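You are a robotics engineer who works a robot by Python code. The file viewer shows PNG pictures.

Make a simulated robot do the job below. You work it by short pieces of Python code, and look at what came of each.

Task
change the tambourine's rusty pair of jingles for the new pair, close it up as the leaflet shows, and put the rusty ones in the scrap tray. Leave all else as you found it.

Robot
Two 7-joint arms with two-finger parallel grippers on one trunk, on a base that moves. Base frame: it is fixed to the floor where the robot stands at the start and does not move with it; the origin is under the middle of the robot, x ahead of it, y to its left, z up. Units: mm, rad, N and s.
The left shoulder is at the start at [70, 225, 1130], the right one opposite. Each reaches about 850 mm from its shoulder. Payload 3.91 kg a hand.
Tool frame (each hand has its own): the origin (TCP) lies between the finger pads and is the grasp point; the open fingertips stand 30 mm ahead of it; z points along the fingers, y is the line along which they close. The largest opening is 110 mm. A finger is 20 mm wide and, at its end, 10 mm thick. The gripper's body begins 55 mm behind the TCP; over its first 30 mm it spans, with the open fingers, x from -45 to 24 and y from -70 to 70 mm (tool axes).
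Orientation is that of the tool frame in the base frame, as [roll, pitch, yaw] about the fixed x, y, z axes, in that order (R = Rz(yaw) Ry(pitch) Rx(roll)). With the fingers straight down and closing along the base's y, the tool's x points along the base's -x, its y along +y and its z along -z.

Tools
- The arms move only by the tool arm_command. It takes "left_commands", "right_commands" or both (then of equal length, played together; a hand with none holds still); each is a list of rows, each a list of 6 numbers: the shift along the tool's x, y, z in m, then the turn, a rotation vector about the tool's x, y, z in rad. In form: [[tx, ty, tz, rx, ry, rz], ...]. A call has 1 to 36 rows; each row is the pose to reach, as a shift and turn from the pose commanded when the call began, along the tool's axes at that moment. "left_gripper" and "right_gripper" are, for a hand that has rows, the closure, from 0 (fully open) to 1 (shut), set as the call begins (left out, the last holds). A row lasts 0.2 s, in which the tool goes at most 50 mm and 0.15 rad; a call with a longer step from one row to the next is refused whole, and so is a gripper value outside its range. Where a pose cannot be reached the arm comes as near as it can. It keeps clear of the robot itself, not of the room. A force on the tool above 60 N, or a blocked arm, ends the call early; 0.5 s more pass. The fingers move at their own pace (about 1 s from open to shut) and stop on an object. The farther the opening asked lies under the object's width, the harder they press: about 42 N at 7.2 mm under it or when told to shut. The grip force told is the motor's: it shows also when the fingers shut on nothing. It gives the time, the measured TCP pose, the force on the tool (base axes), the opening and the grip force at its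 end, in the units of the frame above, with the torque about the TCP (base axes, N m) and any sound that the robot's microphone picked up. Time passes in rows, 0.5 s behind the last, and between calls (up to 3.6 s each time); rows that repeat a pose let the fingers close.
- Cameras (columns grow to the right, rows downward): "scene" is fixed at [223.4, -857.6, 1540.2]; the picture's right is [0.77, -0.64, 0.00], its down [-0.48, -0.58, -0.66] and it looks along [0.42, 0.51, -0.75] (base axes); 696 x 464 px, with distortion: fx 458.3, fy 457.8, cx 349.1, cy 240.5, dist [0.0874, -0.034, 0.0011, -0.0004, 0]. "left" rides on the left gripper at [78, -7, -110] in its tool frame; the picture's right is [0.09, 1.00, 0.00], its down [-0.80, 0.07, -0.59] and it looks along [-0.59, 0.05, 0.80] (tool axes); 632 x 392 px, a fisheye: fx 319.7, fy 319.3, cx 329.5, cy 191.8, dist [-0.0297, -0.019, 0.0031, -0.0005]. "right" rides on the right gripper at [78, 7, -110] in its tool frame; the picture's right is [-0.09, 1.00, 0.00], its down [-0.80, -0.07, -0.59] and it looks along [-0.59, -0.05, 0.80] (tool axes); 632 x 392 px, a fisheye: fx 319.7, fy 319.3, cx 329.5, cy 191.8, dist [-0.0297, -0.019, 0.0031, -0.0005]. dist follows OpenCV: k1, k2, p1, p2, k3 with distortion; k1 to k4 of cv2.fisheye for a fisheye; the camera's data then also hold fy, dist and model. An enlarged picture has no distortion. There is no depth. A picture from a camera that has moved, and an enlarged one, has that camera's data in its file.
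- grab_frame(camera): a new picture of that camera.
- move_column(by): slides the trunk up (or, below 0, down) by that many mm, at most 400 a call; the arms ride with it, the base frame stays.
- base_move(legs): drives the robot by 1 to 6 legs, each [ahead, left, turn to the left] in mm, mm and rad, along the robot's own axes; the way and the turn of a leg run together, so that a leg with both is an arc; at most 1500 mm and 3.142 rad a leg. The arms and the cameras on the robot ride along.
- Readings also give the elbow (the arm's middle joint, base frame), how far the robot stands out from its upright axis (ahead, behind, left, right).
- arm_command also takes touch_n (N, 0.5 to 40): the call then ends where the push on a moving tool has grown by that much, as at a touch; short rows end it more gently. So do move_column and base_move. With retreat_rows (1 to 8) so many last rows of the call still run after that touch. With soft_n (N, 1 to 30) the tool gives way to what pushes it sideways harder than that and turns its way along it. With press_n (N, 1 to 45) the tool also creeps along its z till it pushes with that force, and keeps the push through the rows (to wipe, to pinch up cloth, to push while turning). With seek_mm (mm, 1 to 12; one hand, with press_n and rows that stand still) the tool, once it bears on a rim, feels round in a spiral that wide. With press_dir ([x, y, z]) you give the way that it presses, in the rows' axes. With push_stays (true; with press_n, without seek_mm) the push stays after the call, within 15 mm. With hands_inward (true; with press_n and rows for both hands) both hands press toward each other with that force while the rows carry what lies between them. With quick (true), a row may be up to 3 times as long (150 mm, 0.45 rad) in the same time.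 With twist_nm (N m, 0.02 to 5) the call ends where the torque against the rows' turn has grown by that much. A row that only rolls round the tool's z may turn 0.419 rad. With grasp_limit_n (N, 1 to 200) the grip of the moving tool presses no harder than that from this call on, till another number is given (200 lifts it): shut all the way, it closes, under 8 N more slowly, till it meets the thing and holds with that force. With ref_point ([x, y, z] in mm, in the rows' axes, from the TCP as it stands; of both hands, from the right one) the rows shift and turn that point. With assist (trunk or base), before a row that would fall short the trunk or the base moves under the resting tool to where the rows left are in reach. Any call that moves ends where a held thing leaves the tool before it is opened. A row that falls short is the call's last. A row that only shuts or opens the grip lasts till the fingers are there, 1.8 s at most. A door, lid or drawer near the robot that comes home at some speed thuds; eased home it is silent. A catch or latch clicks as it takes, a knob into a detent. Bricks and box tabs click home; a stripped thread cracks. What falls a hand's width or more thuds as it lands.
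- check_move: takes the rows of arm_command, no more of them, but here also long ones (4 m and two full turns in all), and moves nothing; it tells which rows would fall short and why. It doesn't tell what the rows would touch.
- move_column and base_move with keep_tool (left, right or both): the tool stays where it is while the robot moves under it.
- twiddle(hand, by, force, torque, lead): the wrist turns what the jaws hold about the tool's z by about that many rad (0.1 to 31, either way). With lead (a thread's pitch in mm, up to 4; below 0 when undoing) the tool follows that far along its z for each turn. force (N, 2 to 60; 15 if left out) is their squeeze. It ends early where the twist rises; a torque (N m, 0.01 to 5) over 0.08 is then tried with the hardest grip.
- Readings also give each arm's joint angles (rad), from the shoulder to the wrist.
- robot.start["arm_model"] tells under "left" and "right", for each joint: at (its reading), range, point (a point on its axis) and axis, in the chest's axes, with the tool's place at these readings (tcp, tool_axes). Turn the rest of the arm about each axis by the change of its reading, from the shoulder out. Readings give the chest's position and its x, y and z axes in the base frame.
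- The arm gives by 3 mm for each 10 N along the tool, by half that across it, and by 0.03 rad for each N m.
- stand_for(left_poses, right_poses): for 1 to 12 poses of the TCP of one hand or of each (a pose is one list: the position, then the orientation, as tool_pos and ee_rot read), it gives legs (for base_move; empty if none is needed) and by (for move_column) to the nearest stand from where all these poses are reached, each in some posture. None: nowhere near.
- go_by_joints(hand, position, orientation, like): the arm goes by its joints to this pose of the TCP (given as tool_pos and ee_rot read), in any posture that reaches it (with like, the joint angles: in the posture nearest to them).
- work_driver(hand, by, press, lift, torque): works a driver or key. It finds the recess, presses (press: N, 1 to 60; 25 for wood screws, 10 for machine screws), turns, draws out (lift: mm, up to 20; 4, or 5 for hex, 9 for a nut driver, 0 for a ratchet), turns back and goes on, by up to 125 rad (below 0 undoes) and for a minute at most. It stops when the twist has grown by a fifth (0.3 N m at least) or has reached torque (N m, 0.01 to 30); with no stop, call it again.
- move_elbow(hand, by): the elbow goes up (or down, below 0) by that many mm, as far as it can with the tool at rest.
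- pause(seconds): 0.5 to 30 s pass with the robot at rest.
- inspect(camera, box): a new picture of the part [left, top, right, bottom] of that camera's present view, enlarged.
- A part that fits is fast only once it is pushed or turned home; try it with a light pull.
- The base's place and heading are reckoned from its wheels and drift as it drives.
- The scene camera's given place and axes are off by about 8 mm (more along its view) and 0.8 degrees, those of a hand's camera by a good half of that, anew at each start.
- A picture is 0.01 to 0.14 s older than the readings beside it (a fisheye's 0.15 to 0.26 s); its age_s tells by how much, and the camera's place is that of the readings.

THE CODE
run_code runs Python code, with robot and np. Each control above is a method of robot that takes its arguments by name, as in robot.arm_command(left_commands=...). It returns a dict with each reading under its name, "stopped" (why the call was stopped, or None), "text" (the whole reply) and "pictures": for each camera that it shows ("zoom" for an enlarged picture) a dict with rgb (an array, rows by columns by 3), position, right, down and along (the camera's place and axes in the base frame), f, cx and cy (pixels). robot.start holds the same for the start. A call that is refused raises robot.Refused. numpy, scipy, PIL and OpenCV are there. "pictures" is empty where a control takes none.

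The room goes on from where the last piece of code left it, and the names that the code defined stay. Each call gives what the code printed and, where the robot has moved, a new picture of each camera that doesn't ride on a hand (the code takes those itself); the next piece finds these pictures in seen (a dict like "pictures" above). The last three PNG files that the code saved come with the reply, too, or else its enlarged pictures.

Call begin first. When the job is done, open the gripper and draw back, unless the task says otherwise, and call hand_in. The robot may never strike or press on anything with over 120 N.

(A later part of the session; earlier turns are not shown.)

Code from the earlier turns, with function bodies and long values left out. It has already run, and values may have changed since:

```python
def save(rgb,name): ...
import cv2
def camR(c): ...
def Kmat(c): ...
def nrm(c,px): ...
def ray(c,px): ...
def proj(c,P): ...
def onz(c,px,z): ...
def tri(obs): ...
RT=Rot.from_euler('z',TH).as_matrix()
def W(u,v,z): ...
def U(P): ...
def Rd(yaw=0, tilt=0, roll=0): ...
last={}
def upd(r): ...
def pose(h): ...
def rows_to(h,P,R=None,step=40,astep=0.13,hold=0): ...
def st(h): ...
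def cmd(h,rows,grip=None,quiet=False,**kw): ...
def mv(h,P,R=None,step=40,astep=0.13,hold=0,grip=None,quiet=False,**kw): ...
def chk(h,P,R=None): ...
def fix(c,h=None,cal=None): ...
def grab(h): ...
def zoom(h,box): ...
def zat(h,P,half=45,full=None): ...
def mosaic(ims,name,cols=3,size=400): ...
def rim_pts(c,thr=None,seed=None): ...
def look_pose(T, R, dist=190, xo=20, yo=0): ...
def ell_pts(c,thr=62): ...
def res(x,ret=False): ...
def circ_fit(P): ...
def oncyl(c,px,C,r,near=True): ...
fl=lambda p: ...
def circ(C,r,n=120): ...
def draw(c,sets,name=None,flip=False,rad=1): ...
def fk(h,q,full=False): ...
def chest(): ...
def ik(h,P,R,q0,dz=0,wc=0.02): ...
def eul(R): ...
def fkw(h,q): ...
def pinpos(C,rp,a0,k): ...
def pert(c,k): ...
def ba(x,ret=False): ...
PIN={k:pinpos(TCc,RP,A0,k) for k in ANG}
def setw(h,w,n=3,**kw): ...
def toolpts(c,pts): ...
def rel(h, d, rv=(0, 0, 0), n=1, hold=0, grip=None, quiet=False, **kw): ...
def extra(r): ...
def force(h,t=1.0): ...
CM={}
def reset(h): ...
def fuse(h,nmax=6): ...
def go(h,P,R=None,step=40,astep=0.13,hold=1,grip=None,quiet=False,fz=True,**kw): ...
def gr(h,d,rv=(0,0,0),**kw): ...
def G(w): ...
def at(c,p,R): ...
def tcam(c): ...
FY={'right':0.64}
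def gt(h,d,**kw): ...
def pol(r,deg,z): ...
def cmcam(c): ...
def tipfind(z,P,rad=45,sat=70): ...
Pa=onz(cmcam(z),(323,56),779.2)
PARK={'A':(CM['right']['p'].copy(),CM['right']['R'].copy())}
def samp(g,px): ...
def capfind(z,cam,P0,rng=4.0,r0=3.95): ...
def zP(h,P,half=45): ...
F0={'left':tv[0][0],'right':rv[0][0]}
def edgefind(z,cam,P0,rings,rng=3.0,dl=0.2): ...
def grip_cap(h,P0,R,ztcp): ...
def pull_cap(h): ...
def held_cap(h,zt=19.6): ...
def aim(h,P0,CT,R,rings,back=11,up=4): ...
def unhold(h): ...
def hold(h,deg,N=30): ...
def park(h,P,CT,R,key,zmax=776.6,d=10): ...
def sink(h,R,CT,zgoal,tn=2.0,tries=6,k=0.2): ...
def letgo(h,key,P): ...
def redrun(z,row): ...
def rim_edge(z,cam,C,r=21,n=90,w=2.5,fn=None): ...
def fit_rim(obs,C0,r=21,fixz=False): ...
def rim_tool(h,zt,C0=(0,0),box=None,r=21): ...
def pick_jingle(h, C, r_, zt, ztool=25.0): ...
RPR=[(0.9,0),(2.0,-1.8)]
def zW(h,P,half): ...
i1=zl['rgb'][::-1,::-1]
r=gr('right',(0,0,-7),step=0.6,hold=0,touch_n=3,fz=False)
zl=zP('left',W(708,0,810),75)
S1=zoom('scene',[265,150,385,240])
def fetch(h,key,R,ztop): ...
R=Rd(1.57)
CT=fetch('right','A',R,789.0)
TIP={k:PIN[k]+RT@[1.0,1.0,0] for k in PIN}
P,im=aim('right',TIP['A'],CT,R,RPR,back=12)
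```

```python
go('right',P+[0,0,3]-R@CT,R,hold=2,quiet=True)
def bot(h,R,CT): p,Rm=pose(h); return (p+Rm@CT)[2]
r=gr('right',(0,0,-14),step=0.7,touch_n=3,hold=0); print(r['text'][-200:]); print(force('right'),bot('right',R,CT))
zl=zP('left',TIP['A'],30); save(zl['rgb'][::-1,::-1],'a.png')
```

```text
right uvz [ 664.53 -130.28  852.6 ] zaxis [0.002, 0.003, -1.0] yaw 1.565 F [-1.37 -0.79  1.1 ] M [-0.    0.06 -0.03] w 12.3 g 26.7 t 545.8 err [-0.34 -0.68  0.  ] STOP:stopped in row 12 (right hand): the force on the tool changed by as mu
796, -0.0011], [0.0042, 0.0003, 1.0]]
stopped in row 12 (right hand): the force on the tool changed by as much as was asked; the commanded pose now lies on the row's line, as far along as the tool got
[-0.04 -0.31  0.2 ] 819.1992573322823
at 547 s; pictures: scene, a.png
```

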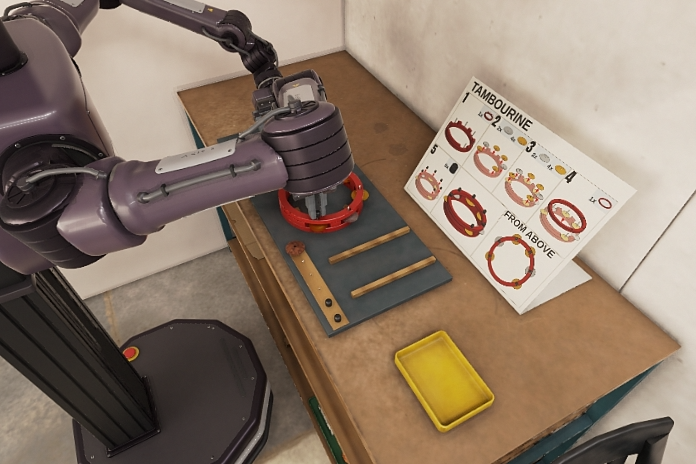

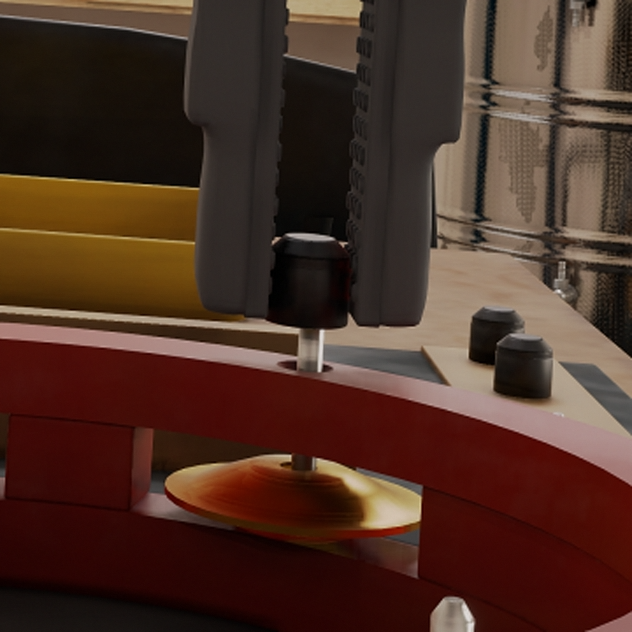

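```python
for k in range(12):
    r=gr('right',(0,0,-0.8),hold=3,fz=False,quiet=True); F=U(last['right_ft_force']); print(k,F,round(bot('right',R,CT),1))
    if F[2]>14 or 'heard' in r['text']: break
zl=zP('left',TIP['A'],30); save(zl['rgb'][::-1,::-1],'a.png')
```

```text
0 [-1.1  -0.12  0.1 ] 819.0
1 [-1.51 -0.61  1.  ] 817.6
2 [-2.45 -1.01  0.  ] 817.3
3 [-2.02 -1.12  0.6 ] 814.7
4 [-2.74 -1.58 -0.2 ] 814.5
5 [-2.53 -0.61  0.1 ] 814.7
6 [-2.85 -3.54  1.9 ] 813.6
7 [-3.03 -2.66  0.8 ] 814.0
right uvz [ 664.49 -129.57  845.6 ] zaxis [-0.007, -0.001, -1.0] yaw 1.573 F [-3.25 -1.58  2.6 ] M [-0.05  0.09 -0.02] w 12.3 g 26.7 t 555.0 err [-0.38  0.03  0.2 ] heard: snap
8 [-3.25 -1.58  2.6 ] 812.3
at 555 s; pictures: scene, a.png
```

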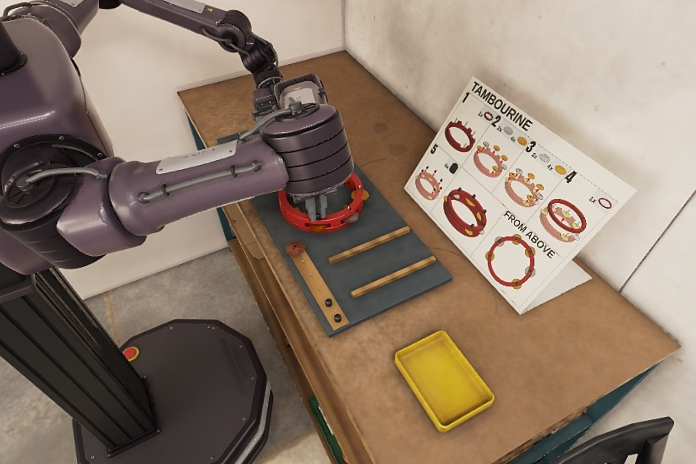

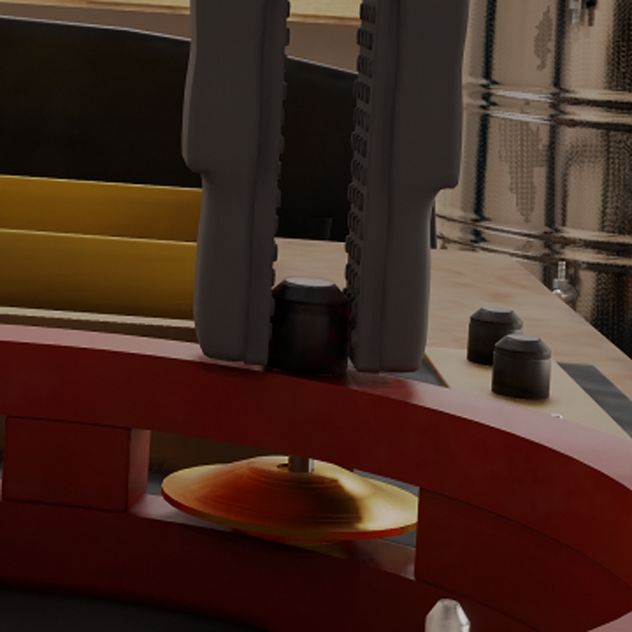

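```python
def home_and_test(h):
    F=force(h,0.5); gr(h,(F[0]*0.12,F[1]*0.12,-1.6),step=0.8,hold=3,fz=False,quiet=True); F=force(h,0.5); print('pressed',F)
    gr(h,(0,0,F[2]*0.3+0.3),step=0.8,hold=2,fz=False,quiet=True); print('neutral',force(h,1.0))
    a=zoom(h,[280,100,380,200])
    gr(h,(0,0,2.2),step=0.8,hold=2,fz=False,quiet=True); print('pull',force(h,2.0))
    b=zoom(h,[280,100,380,200])
    gr(h,(0,0,-2.2),step=0.8,hold=2,fz=False,quiet=True)
    gt(h,(0,0,0),grip=G(30),hold=4,fz=False,quiet=True)
    gr(h,(0,0,16),step=5,hold=0,quiet=True); gr(h,(0,0,25),hold=0,quiet=True)
    return [a,b]
mosaic(home_and_test('right'),'a.png',2,450)
```

```text
pressed [-3.96 -0.6   7.4 ]
neutral [-2.92 -1.71 -0.1 ]
pull [-2.72 -0.65 -2.1 ]
at 568 s; pictures: scene, a.png
```

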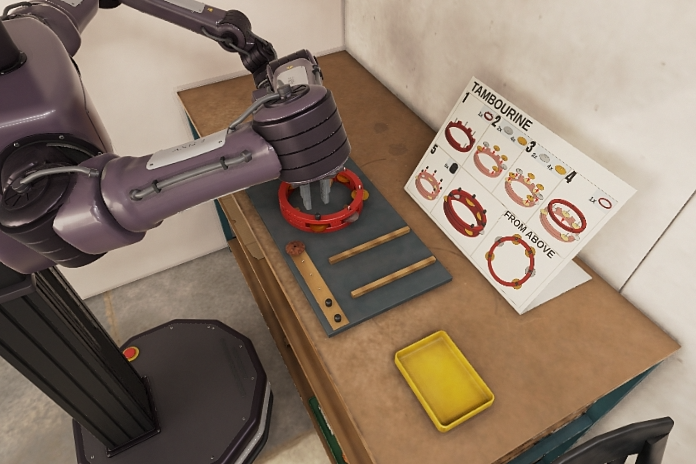

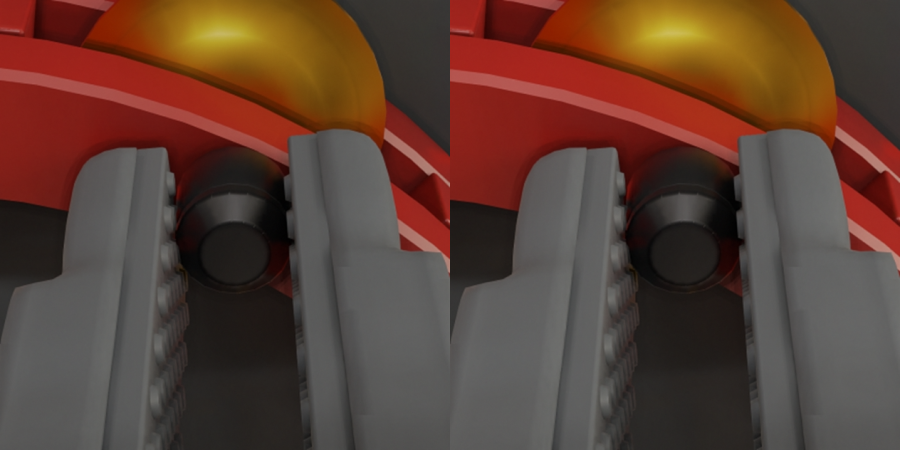

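```python
def press_on(h,P,R,CT):
    go(h,P+[0,0,3]-R@CT,R,hold=2,quiet=True)
    r=gr(h,(0,0,-6.5),step=0.7,touch_n=3,hold=0,quiet=True); snap='snap' in r['text']
    for k in range(16):
        if snap: break
        F=U(last[h+'_ft_force']); lat=F[:2]*0.1 if np.hypot(*F[:2])>1.8 else np.zeros(2)
        r=gr(h,(lat[0],lat[1],-0.8),hold=3,fz=False,quiet=True); F=U(last[h+'_ft_force']); print(' ',k,F,round(bot(h,R,CT),1))
        snap='snap' in r['text']
        assert F[2]<11 or snap
    assert snap
CT=fetch('right','B',R,789.0)
go('right',TIP['B']+[0,0,62],R,hold=0,quiet=True)
P,im=aim('right',TIP['B'],CT,R,RPR,back=12); save(im,'a.png')
press_on('right',P,R,CT)
mosaic([im]+home_and_test('right'),'a.png',3,400)
```

```text
cap at [ 593.54 -319.93  789.  ] 0.162
offset [2.2  1.21] 0.106
right uvz [ 592.99 -320.48  808.6 ] zaxis [-0.004, -0.004, -1.0] yaw 1.568 F [-2.29 -1.28  0.9 ] M [0.01 0.1  0.  ] w 12.4 g 25.1 t 576.8 err [-0.26  1.56  0.16] 
lift force [ 0.08  0.63 -0.2 ]
held [-0.15  0.3  19.6 ] 0.096
pin [ 739.07 -139.58  822.6 ] 15.06
right uvz [ 739.88 -140.61  852.8 ] zaxis [-0.002, 0.001, -1.0] yaw 1.570 F [0.43 0.39 1.1 ] M [ 0.01 -0.01 -0.01] w 12.4 g 25.0 t 587.4 err [ 0.48 -1.12  0.  ] STOP:stopped in row 10 (right hand): the force on the tool changed by as mu
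  0 [ 0.06 -0.29  1.  ] 819.4
  1 [1.06 0.83 4.1 ] 819.3
  2 [-0.14  2.22  1.9 ] 819.8
  3 [-0.91  2.47  2.5 ] 818.5
  4 [-0.22  2.61  0.6 ] 816.5
  5 [-2.1   1.31 -0.1 ] 816.6
  6 [-0.97  2.76  0.1 ] 816.1
  7 [-2.08  1.21  0.4 ] 815.2
  8 [0.23 1.88 0.1 ] 813.6
  9 [0.02 0.41 0.  ] 813.4
  10 [-0.28  1.37  0.4 ] 812.7
  11 [ 0.98  1.22 -0.5 ] 812.3
  12 [-0.71  0.98  3.6 ] 812.3
  13 [-1.18  0.78  4.5 ] 812.3
  14 [-0.97  2.25  9.  ] 812.3
right uvz [ 739.84 -138.38  845.6 ] zaxis [-0.002, 0.0, -1.0] yaw 1.569 F [-1.34  0.55  8.5 ] M [-0.02  0.08 -0.01] w 12.4 g 24.4 t 601.8 err [ 1.15 -0.56  5.6 ] heard: snap
  15 [-1.34  0.55  8.5 ] 812.3
pressed [-1.15 -0.85 12.7 ]
neutral [-1.65  0.58  4.6 ]
pull [-2.2   1.29 -1.4 ]
at 615 s; pictures: scene, a.png
```

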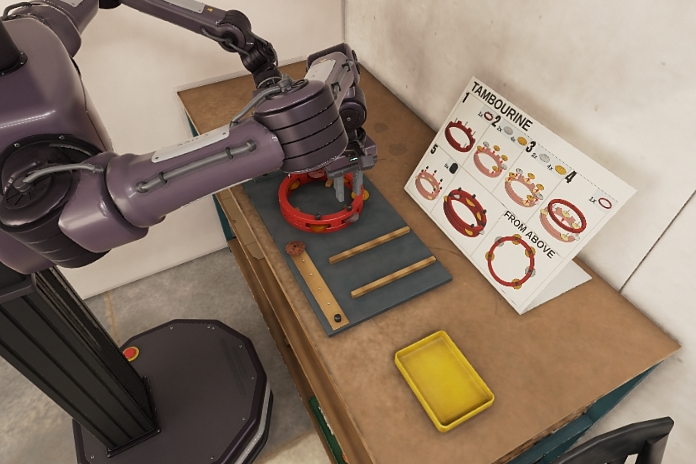

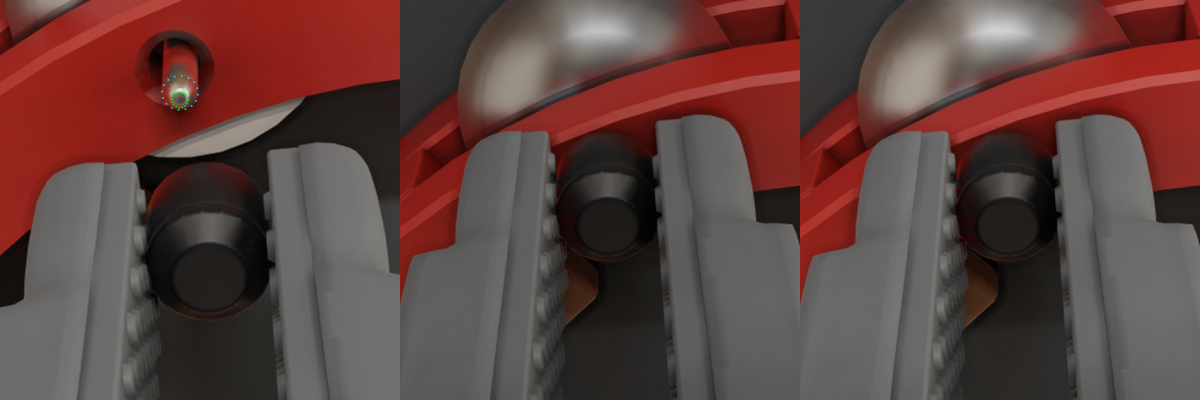

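```python
def press_on(h,P,R,CT):
    go(h,P+[0,0,3]-R@CT,R,hold=2,quiet=True)
    r=gr(h,(0,0,-6.5),step=0.7,touch_n=3,hold=0,quiet=True); snap='snap' in r['text']; log=[]
    for k in range(22):
        if snap: break
        F=U(last[h+'_ft_force']); lat=F[:2]*0.1 if np.hypot(*F[:2])>1.8 else np.zeros(2)
        r=gr(h,(lat[0],lat[1],-0.8),hold=3,fz=False,quiet=True); F=U(last[h+'_ft_force']); b=bot(h,R,CT); log.append((round(float(F[2]),1),round(float(b),1)))
        snap='snap' in r['text']
        if not snap and (F[2]>(16 if b<816 else 8)): print(log,F); raise Exception('resists')
    print(log); assert snap
def home_and_test(h):
    F=force(h,0.5)
    if F[2]<6: gr(h,(F[0]*0.12,F[1]*0.12,-1.6),step=0.8,hold=3,fz=False,quiet=True); F=force(h,0.5)
    print('pressed',F)
    for k in range(4):
        gr(h,(F[0]*0.1,F[1]*0.1,max(0.6,F[2]*0.3)),step=0.8,hold=2,fz=False,quiet=True); F=force(h,1.0)
        if F[2]<0.8: break
    print('neutral',F)
    a=zoom(h,[280,100,380,200])
    gr(h,(0,0,2.2),step=0.8,hold=2,fz=False,quiet=True); print('pull',force(h,2.0))
    b=zoom(h,[280,100,380,200])
    gr(h,(0,0,-2.2),step=0.8,hold=2,fz=False,quiet=True)
    gt(h,(0,0,0),grip=G(30),hold=4,fz=False,quiet=True)
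    gr(h,(0,0,16),step=5,hold=0,quiet=True); gr(h,(0,0,25),hold=0,quiet=True)
    return [a,b]
CT=fetch('right','C',R,789.3); CT=held_cap('right',19.0)
R=Rd(1.7)
go('right',TIP['C']+RT@[1.5,0,62],R,hold=0,quiet=True)
P,im=aim('right',TIP['C']+RT@[1.5,0,0],CT,R,RPR,back=12); save(im,'a.png')
press_on('right',P,R,CT)
mosaic([im]+home_and_test('right'),'a.png',3,400)
```

```text
cap at [ 591.53 -360.89  789.3 ] 0.168
offset [1.05 0.81] 0.102
right uvz [ 592.43 -362.02  807.6 ] zaxis [0.005, -0.004, -1.0] yaw 1.577 F [-0.06  0.29 -0.4 ] M [-0.02  0.01 -0.01] w 12.5 g 26.9 t 624.3 err [ 0.75 -0.23 -0.7 ] 
lift force [-0.08  0.9   0.1 ]
held [-0.4   0.25 19.6 ] 0.094
held [-0.05  0.25 19.  ] 0.098
pin [793.4  -89.62 822.6 ] 15.38
right uvz [792.78 -90.5  844.7 ] zaxis [0.003, -0.001, -1.0] yaw 1.700 F [-0.96  0.21  5.9 ] M [-0.03 -0.03 -0.01] w 12.5 g 26.1 t 645.6 err [-1.39 -0.78  1.53] heard: snap
[(1.1, 818.0), (0.7, 818.2), (-0.2, 817.5), (-0.2, 815.4), (0.0, 815.7), (-0.2, 814.0), (0.4, 813.1), (0.0, 812.5), (0.5, 812.0), (4.1, 812.0), (5.9, 812.0)]
pressed [-0.37 -0.69  6.3 ]
neutral [ 1.    0.61 -1.2 ]
pull [-1.16 -0.34 -2.2 ]
at 658 s; pictures: scene, a.png
```

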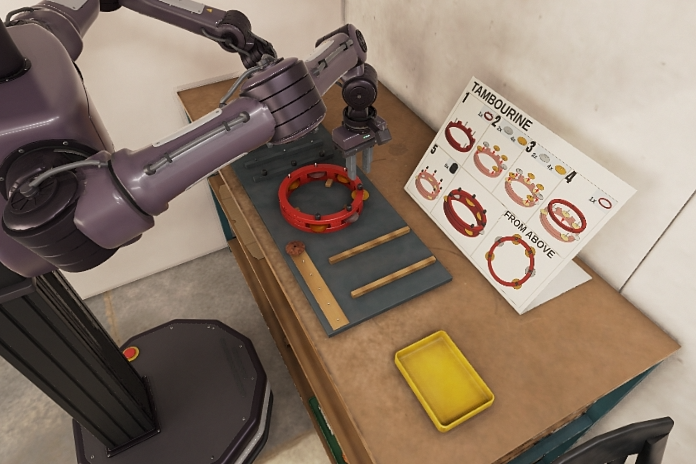

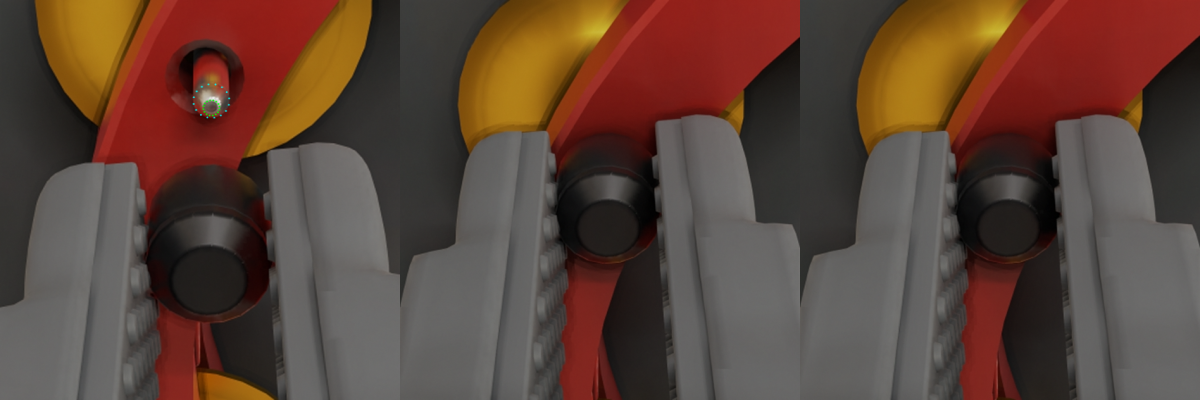

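```python
go('right',W(640,-280,900),Rd(1.57),hold=0,quiet=True)
go('left',W(740,110,900),Rd(-1.57,-0.3),grip=G(30),hold=0,quiet=True)
R=Rd(-1.57)
CT=fetch('left','D',R,801.2)
TIPL={'D':W(794.5,-14.8,823.4),'E':W(740.5,35.8,823.4),'F':W(665.5,29,823.4)}
go('left',TIPL['D']+[0,0,62],R,hold=0,quiet=True)
P,im=aim('left',TIPL['D'],CT,R,RPR,back=12); save(im,'a.png')
```

```text
cap at [785.06  98.61 801.2 ] 0.108
offset [-0.8   1.35] 0.028
Traceback (most recent call last):
  File "code102", line 5, in <module>
    CT=fetch('left','D',R,801.2)
  File "code96", line 5, in fetch
    grip_cap(h,P0,R,ztop+19.6)
    ~~~~~~~~^^^^^^^^^^^^^^^^^^
  File "code52", line 25, in grip_cap
    assert sc>0.05
           ^^^^^^^
AssertionError
at 668 s; pictures: scene, 827_zoom.png, 830_zoom.png
```

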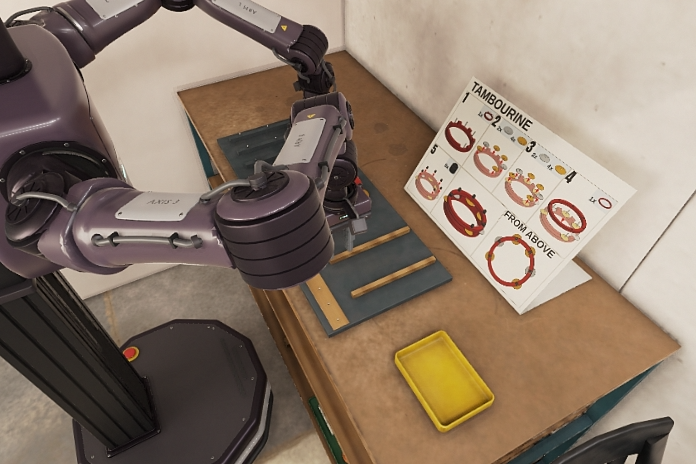

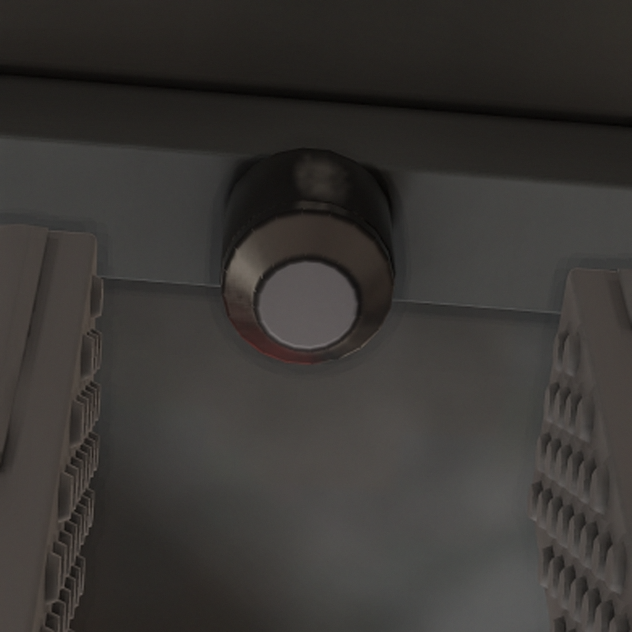

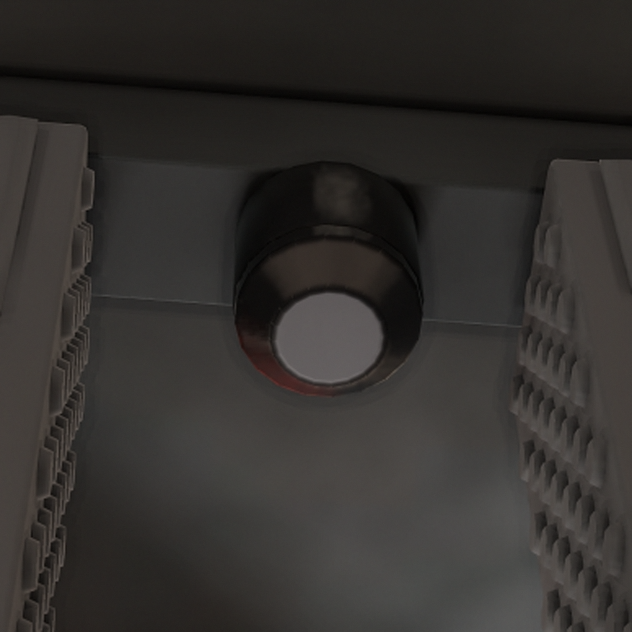

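```python
def capfind(z,cam,P0,rng=4.0,r0=3.95):
    g=np.log(cv2.GaussianBlur(z['rgb'].astype(np.float32).mean(2),(0,0),1.2)+8)
    t=np.linspace(0,2*np.pi,48,endpoint=False); e=np.c_[np.cos(t),np.sin(t),0*t]
    best=np.array(P0,float)
    for rg,stp in((rng,0.2),(0.3,0.05)):
        a=np.arange(-rg,rg+1e-6,stp); off=np.stack(np.meshgrid(a,a,[0.],indexing='ij'),-1).reshape(-1,3); C=best+off
        I=[samp(g,proj(cam,(C[:,None]+e*r).reshape(-1,3))).reshape(len(C),-1) for r in(r0-0.5,r0,r0+0.5)]
        sc=(np.clip(I[0]-I[1],-0.2,0.8).mean(1)+np.clip(I[2]-I[1],-0.2,0.2).mean(1))/2; k=sc.argmax(); best=C[k]
    return best,float(sc[k])
h='left'
z=zP(h,W(785,98.6,801.2)); Pt,sc=capfind(z,tcam(z),[0,0,19.6]); print(Pt,sc,proj(tcam(z),Pt),onz(tcam(z),(329,338),19.6))
d=Pt[:2]-[0,FY[h]]; assert np.linalg.norm(d)<2
gt(h,(d[0],d[1],0),hold=1,quiet=True)
gt(h,(0,0,0),grip=1,grasp_limit_n=28,hold=6,fz=False)
gr(h,(0,0,9),step=1.5,hold=1,fz=False,quiet=True); print('lift force',U(last[h+'_ft_force']))
gr(h,(0,0,25),step=8,hold=1,quiet=True)
CT=held_cap(h); p=CM[h]['p']; go(h,[p[0],p[1],885],hold=0,quiet=True)
TIPL={'D':W(794.5,-14.8,823.4),'E':W(740.5,35.8,823.4),'F':W(665.5,29,823.4)}
go('left',TIPL['D']+[0,0,62],R,hold=0,quiet=True)
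P,im=aim('left',TIPL['D'],CT,R,RPR,back=12); save(im,'a.png')
```

```text
[-1.    1.55 19.6 ] 0.3773611783981323 [328.24 337.93] [-1.   1.6 19.6]
left uvz [786.15  98.24 820.6 ] zaxis [-0.003, -0.002, -1.0] yaw -1.573 F [ 1.98 -0.72 -0.7 ] M [-0.03 -0.05  0.03] w 12.5 g 25.9 t 671.1 err [0.37 0.86 0.01] 
lift force [ 0.55 -0.7   0.8 ]
held [-1.25  0.15 19.6 ] 0.373
pin [794.96 -16.54 823.4 ] 14.13
at 677 s; pictures: scene, a.png
```

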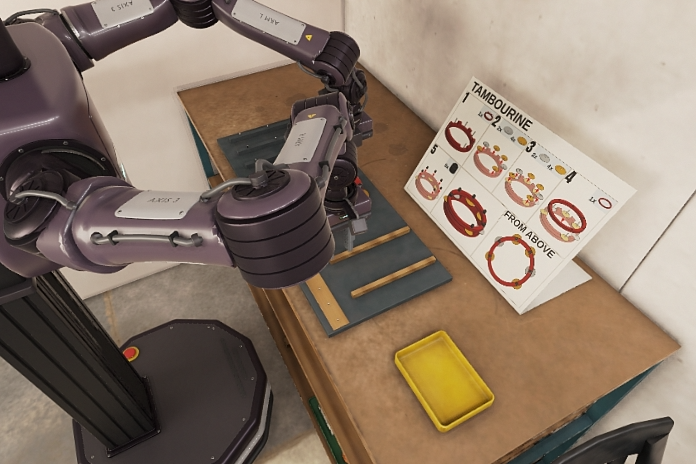

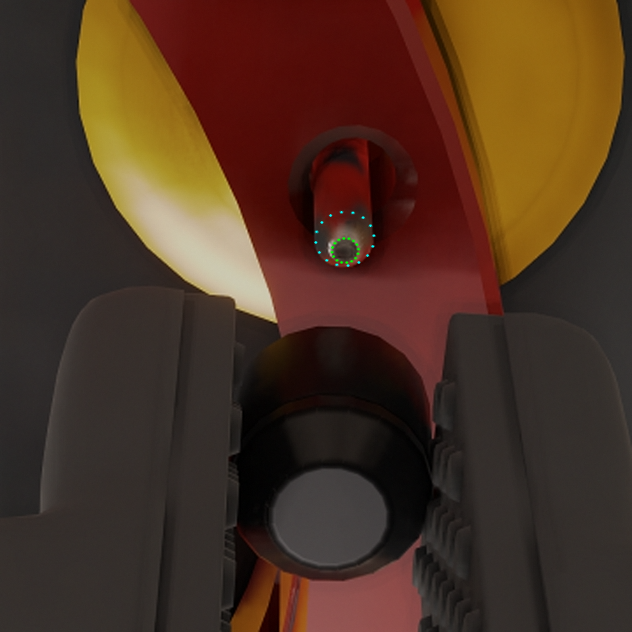

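```python
press_on('left',P,R,CT)
iD=home_and_test('left')
CT=fetch('left','E',R,801.2)
go('left',TIPL['E']+[0,0,62],R,hold=0,quiet=True)
P,im=aim('left',TIPL['E'],CT,R,RPR,back=12)
mosaic(iD+[im],'a.png',3,400)
```

```text
left uvz [794.84 -16.11 846.6 ] zaxis [0.001, 0.0, -1.0] yaw -1.570 F [-0.47 -1.22  8.2 ] M [-0.06  0.07 -0.02] w 12.5 g 25.7 t 691.4 err [-0.13 -0.62  3.03] heard: snap
[(0.2, 819.7), (0.1, 819.6), (0.6, 818.0), (0.9, 817.3), (-0.7, 815.4), (0.0, 815.2), (-0.9, 815.3), (0.6, 813.4), (1.6, 813.4), (5.7, 813.3), (6.8, 813.3), (8.2, 813.3)]
pressed [-0.7  -1.06  8.2 ]
neutral [-0.22  0.06 -0.8 ]
pull [-2.57 -0.42 -1.2 ]
cap at [707.68  98.11 801.2 ] 0.408
offset [ 1.2  -1.25] 0.391
left uvz [705.49  97.5  820.6 ] zaxis [0.002, -0.004, -1.0] yaw -1.570 F [ 0.32 -0.55  1.7 ] M [-0.    0.02 -0.01] w 12.3 g 25.2 t 714.4 err [-0.74 -1.51  0.02] 
lift force [-0.21 -0.45  0.5 ]
held [-0.65  0.1  19.6 ] 0.384
pin [740.86  33.53 823.4 ] 13.55
at 721 s; pictures: scene, a.png
```

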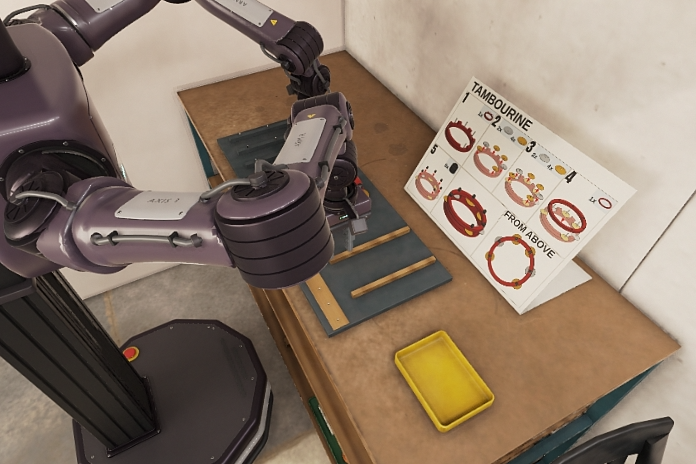

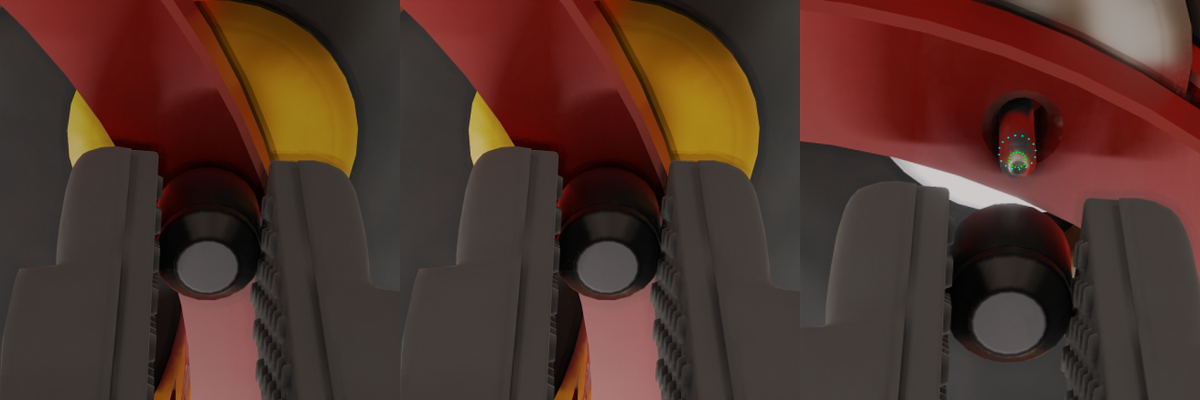

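```python
press_on('left',P+RT@[0,-0.4,0],R,CT)
iD=home_and_test('left')
CT=fetch('left','F',R,801.2)
go('left',TIPL['F']+[0,0,62],R,hold=0,quiet=True)
P,im=aim('left',TIPL['F']+RT@[0,-1,0],CT,R,RPR,back=12)
mosaic(iD+[im],'a.png',3,400)
```

```text
left uvz [741.45  34.9  856.8 ] zaxis [0.002, -0.002, -1.0] yaw -1.570 F [-0.84  0.14 -0.5 ] M [0.04 0.04 0.  ] w 12.3 g 24.8 t 724.3 err [0.69 0.91 0.  ] STOP:stopped in row 9 (left hand): the force on the tool changed by as much
left uvz [741.88  34.27 847.5 ] zaxis [-0.002, -0.0, -1.0] yaw -1.569 F [-0.91  1.45 10.  ] M [ 0.03  0.03 -0.01] w 12.3 g 25.1 t 737.8 err [ 1.8  -0.41  2.7 ] heard: snap
[(1.1, 823.3), (2.4, 822.3), (0.3, 820.2), (0.3, 819.8), (-0.6, 819.3), (1.2, 818.9), (-0.3, 816.7), (0.3, 817.0), (1.8, 814.2), (2.2, 814.2), (3.3, 814.2), (5.9, 814.2), (7.2, 814.2), (8.4, 814.2), (10.0, 814.2)]
pressed [-0.57  1.31 10.3 ]
neutral [ 0.83 -1.06 -0.2 ]
pull [-1.04 -1.43 -2.6 ]
cap at [626.3   97.93 801.2 ] 0.406
offset [1.25 0.4 ] 0.383
left uvz [625.41  99.43 820.1 ] zaxis [-0.002, -0.002, -1.0] yaw -1.567 F [-0.65 -0.34  0.8 ] M [-0.04  0.02  0.02] w 12.3 g 25.4 t 761.7 err [-0.76  0.4  -0.68] 
lift force [ 0.04 -0.2   0.  ]
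held [-0.6   0.15 19.6 ] 0.373
pin [667.2   28.19 823.4 ] 14.12
at 767 s; pictures: scene, a.png
```

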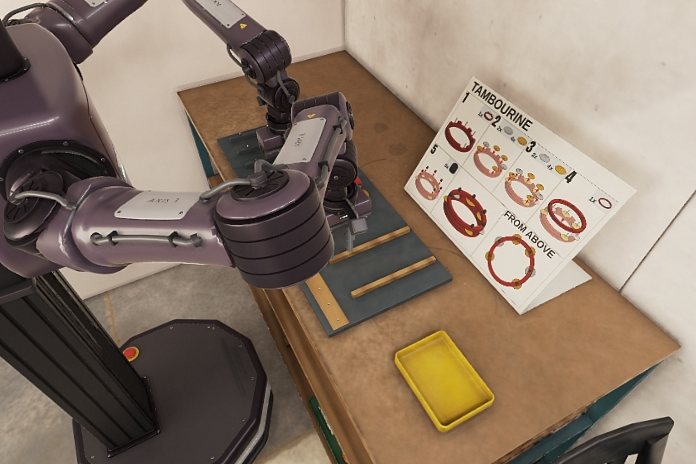

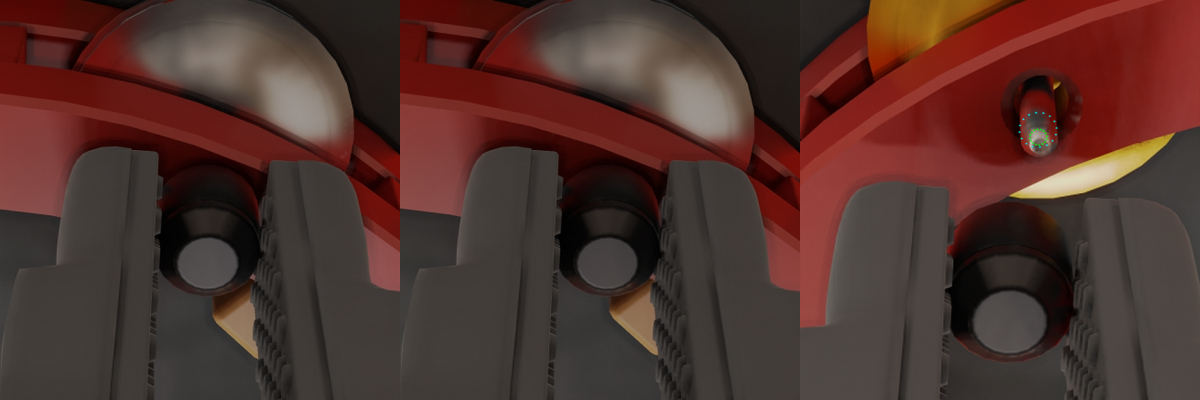

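```python
press_on('left',P+RT@[0,-1.0,0],R,CT)
iD=home_and_test('left')
go('left',W(700,90,900),Rd(-1.57,-0.3),grip=G(110),hold=0,quiet=True)
go('left',W(712,85,880),Rd(-1.57,-0.95),hold=3)
zl=zP('left',W(708,0,812),100); save(zl['rgb'][::-1,::-1],'b.png')
mosaic(iD,'a.png',2,400)
```

```text
left uvz [667.25  28.94 855.1 ] zaxis [-0.003, -0.0, -1.0] yaw -1.569 F [-0.8  -0.06  0.9 ] M [0.01 0.02 0.01] w 12.3 g 25.3 t 770.9 err [0.3  1.17 0.  ] STOP:stopped in row 10 (left hand): the force on the tool changed by as muc
left uvz [667.49  28.27 847.6 ] zaxis [-0.001, 0.001, -1.0] yaw -1.570 F [-1.55  1.62  7.9 ] M [ 0.05  0.05 -0.01] w 12.3 g 25.1 t 782.7 err [1.21 0.73 2.9 ] heard: snap
[(1.0, 819.8), (1.1, 820.1), (-0.3, 818.6), (0.4, 818.6), (0.3, 817.3), (0.2, 816.3), (0.4, 816.3), (-0.5, 814.6), (1.1, 814.3), (4.8, 814.3), (6.8, 814.2), (4.8, 814.2), (7.9, 814.3)]
pressed [-0.63  0.08  9.7 ]
neutral [-2.49 -1.83 -1.5 ]
pull [ 0.67 -0.27 -2.8 ]
left uvz [711.8   85.01 879.9 ] zaxis [-0.002, -0.814, -0.581] yaw -1.582 F [ 0.43 -0.12 -1.  ] M [-0.03 -0.01 -0.02] w 110.1 g 0.1 t 800.8 err [-0.13  0.   -0.07]
at 801 s; pictures: scene, b.png, a.png
```

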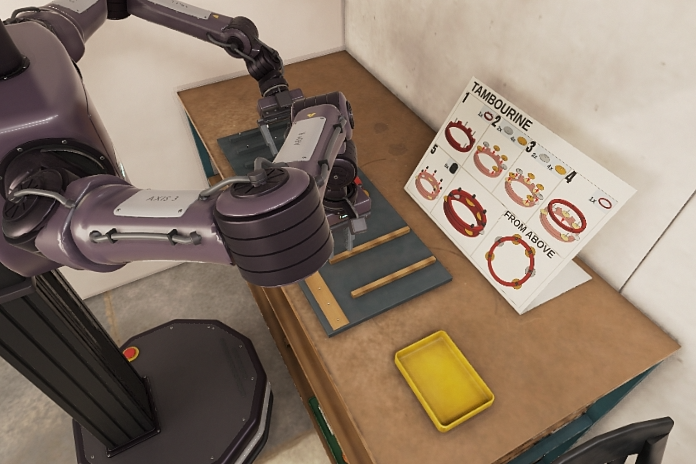

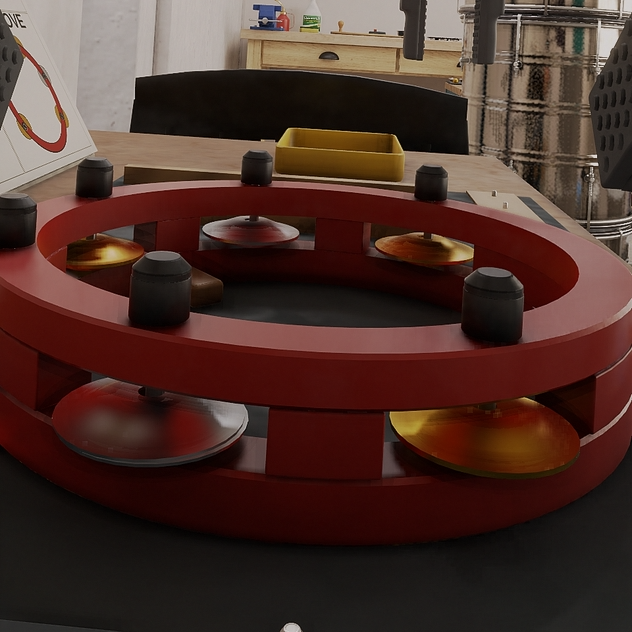

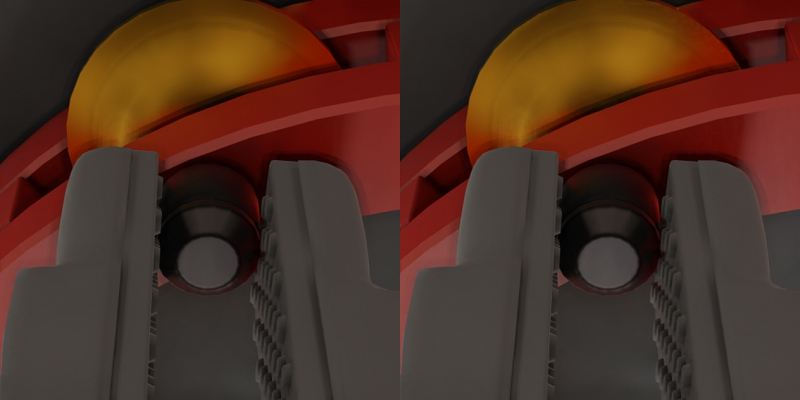

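```python
go('left',W(690,160,930),Rd(-1.57,-0.3),hold=0,quiet=True)
go('left',W(640,230,960),Rd(-1.57),hold=0,quiet=True)
print(chk('right',W(700,-520,880),Rd(1.0)))
go('right',W(690,-500,890),Rd(1.2),grip=G(110),hold=3)
f1=grab('right'); t1=cmcam(f1)
go('right',W(640,-540,890),Rd(0.3),hold=3)
f2=grab('right'); t2=cmcam(f2)
mosaic([f1,f2],'a.png',2,632)
```

```text
every row is in reach
right uvz [ 692.33 -497.47  888.  ] zaxis [-0.0, 0.004, -1.0] yaw 1.206 F [-0.59  0.9  -0.2 ] M [-0.02 -0.02 -0.01] w 110.2 g 0.0 t 806.2 err [ 1.56  1.69 -1.33] 
right uvz [ 639.38 -541.26  888.7 ] zaxis [0.001, 0.003, -1.0] yaw 0.300 F [-0.3   0.45  0.6 ] M [0. 0. 0.] w 110.2 g 0.1 t 808.2 err [-0.41 -0.84 -0.87]
at 808 s; pictures: scene, a.png
```

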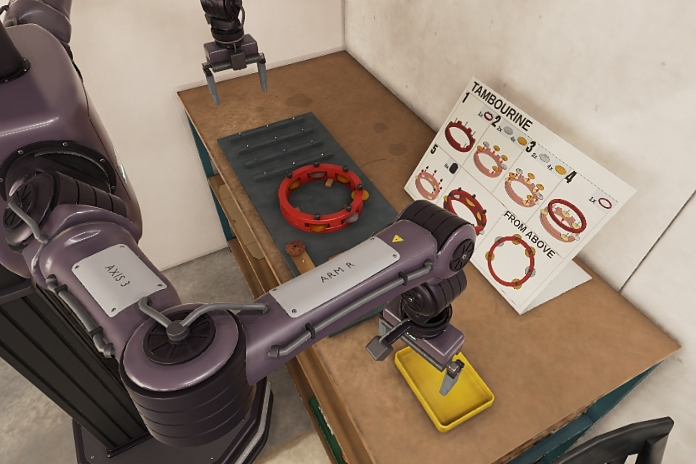

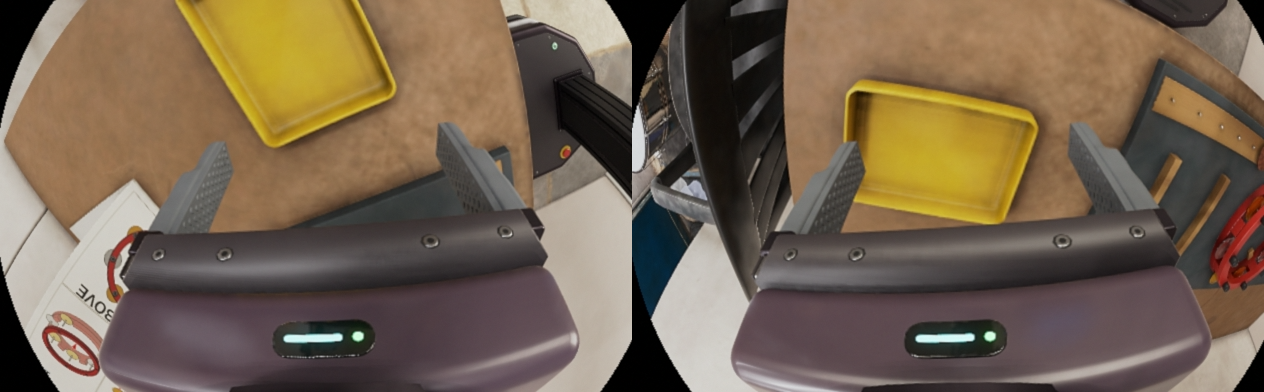

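```python
a,e=tri([(t1,(394,92)),(t2,(1035-632,118))]); print(U(a),e)
b,e=tri([(t1,(272,146)),(t2,(1002-632,222))]); print(U(b),e)
zr=(a[2]+b[2])/2; c_=onz(t2,(853-632,84),zr); print(U(c_)); TR=(b+c_)/2; print('tray centre',U(TR))
R=Rd(1.57)
go('right',W(600,-330,890),Rd(1.3),grip=G(54),hold=0,quiet=True)
go('right',W(593.5,-159,880),R,hold=0,quiet=True)
go('right',W(593.5,-159,826),R,step=10,hold=3,touch_n=3)
C,r_,e,im=rim_tool('right',44.5); print(C,r_,e); save(im,'a.png')
```

```text
[ 647.02 -480.49  778.38] [0.36, 0.36]
[ 751.78 -481.17  784.99] [2.01, 2.01]
[ 644.36 -624.18  781.69]
tray centre [ 698.07 -552.68  783.34]
right uvz [ 594.83 -159.4   824.  ] zaxis [-0.001, -0.005, -1.0] yaw 1.572 F [-0.    0.51  0.5 ] M [0.03 0.01 0.01] w 53.9 g 0.0 t 815.5 err [ 0.99 -0.3  -1.5 ] 
[-1.8   1.54 44.5 ] 21.60061968879645 0.08661327461930668
at 816 s; pictures: scene, a.png
```

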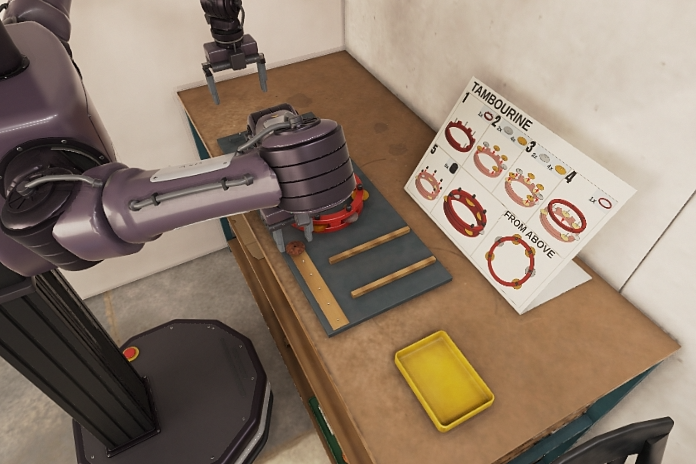

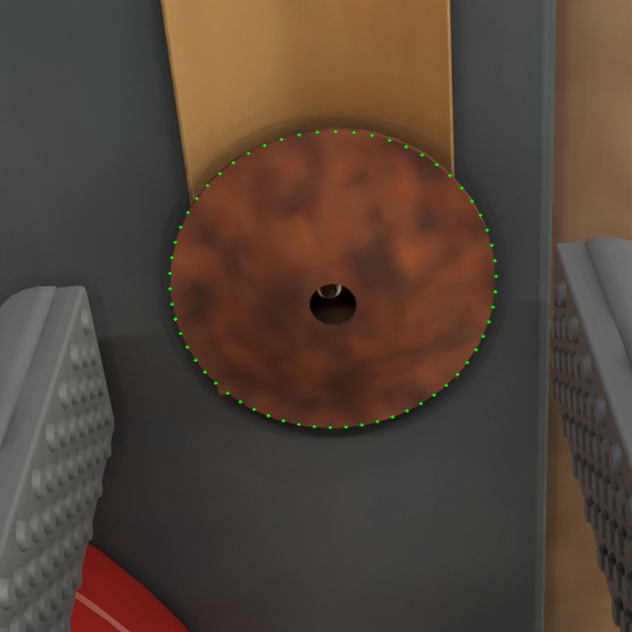

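```python
h='right'; cp=tcam(F0[h])['position']
gt(h,(-0.6,0.9,0),hold=0,quiet=True)
p=CM[h]['p']; r=go(h,[p[0],p[1],807.5],step=2,touch_n=3,hold=3)
C,r_,e,im=rim_tool(h,25.0); Ct=cp+(C-cp)*21.0/r_; print(C,r_,Ct,e)
d=np.array([(C[0]+Ct[0])/2,C[1]-FY[h]]); assert np.linalg.norm(d)<3
gt(h,(d[0],d[1],0),hold=1,quiet=True)
gt(h,(0,0,0),grip=1,grasp_limit_n=18,hold=7,fz=False)
gr(h,(0,0,8),step=1.5,hold=1,fz=False)
gr(h,(0,0,22),step=5,hold=3)
z=zoom(h,[260,60,400,200]); S1=zoom('scene',[265,215,325,275]); mosaic([z,S1],'a.png',2,560)
```

```text
right uvz [ 593.1  -158.43  807.5 ] zaxis [-0.001, -0.003, -1.0] yaw 1.572 F [ 0.14  0.33 -1.  ] M [-0.01  0.02  0.05] w 53.9 g 0.1 t 818.7 err [-0.1  -0.03  0.  ] 
[-0.09 -0.89 25.  ] 21.2547829754227 [ 0.87 -0.78 23.3 ] 0.09909214663781718
right uvz [ 593.75 -160.13  808.6 ] zaxis [-0.004, -0.001, -1.0] yaw 1.569 F [-0.73  0.06  1.4 ] M [ 0.04  0.02 -0.02] w 41.1 g 15.3 t 822.0 err [-0.77 -1.06  0.95] 
right uvz [ 594.06 -160.17  815.8 ] zaxis [-0.003, -0.001, -1.0] yaw 1.569 F [ 0.06 -0.8   0.3 ] M [0.05 0.   0.  ] w 41.1 g 15.8 t 824.3 err [-0.46 -1.1   0.15] 
right uvz [ 593.59 -160.37  837.  ] zaxis [-0.003, -0.001, -1.0] yaw 1.569 F [-0.04  0.2  -0.9 ] M [0.   0.04 0.02] w 41.1 g 15.8 t 826.0 err [-0.77 -1.08 -0.54]
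at 826 s; pictures: scene, a.png
```

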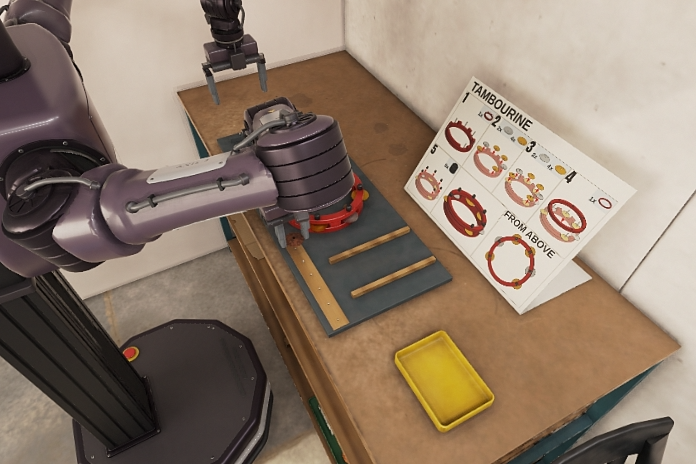

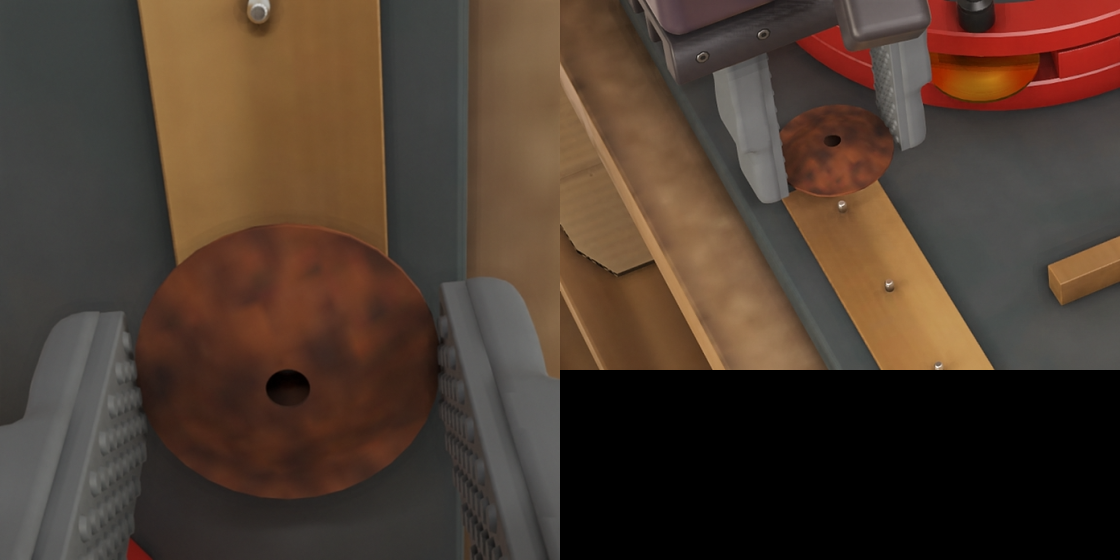

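```python
gr(h,(0,0,35),step=12,hold=0,quiet=True)
R=Rd(0.3)
print(chk(h,W(696,-550,860),R))
go(h,W(696,-550,865),R,step=20,astep=0.08,hold=2)
go(h,W(696,-550,815),R,step=8,hold=2,touch_n=4)
f=grab(h); save(f['rgb'],'a.png')
```

```text
every row is in reach
right uvz [ 695.98 -550.71  865.6 ] zaxis [0.005, -0.0, -1.0] yaw 0.298 F [ 0.51  0.   -0.1 ] M [ 0.   -0.01  0.01] w 41.1 g 15.9 t 832.6 err [-0.01 -0.47  0.4 ] 
right uvz [ 695.86 -549.1   814.2 ] zaxis [0.003, 0.0, -1.0] yaw 0.298 F [-0.35 -0.79  1.2 ] M [-0.    0.01  0.02] w 41.1 g 15.6 t 835.1 err [-0.1   0.68 -0.6 ]
at 835 s; pictures: scene, a.png
```

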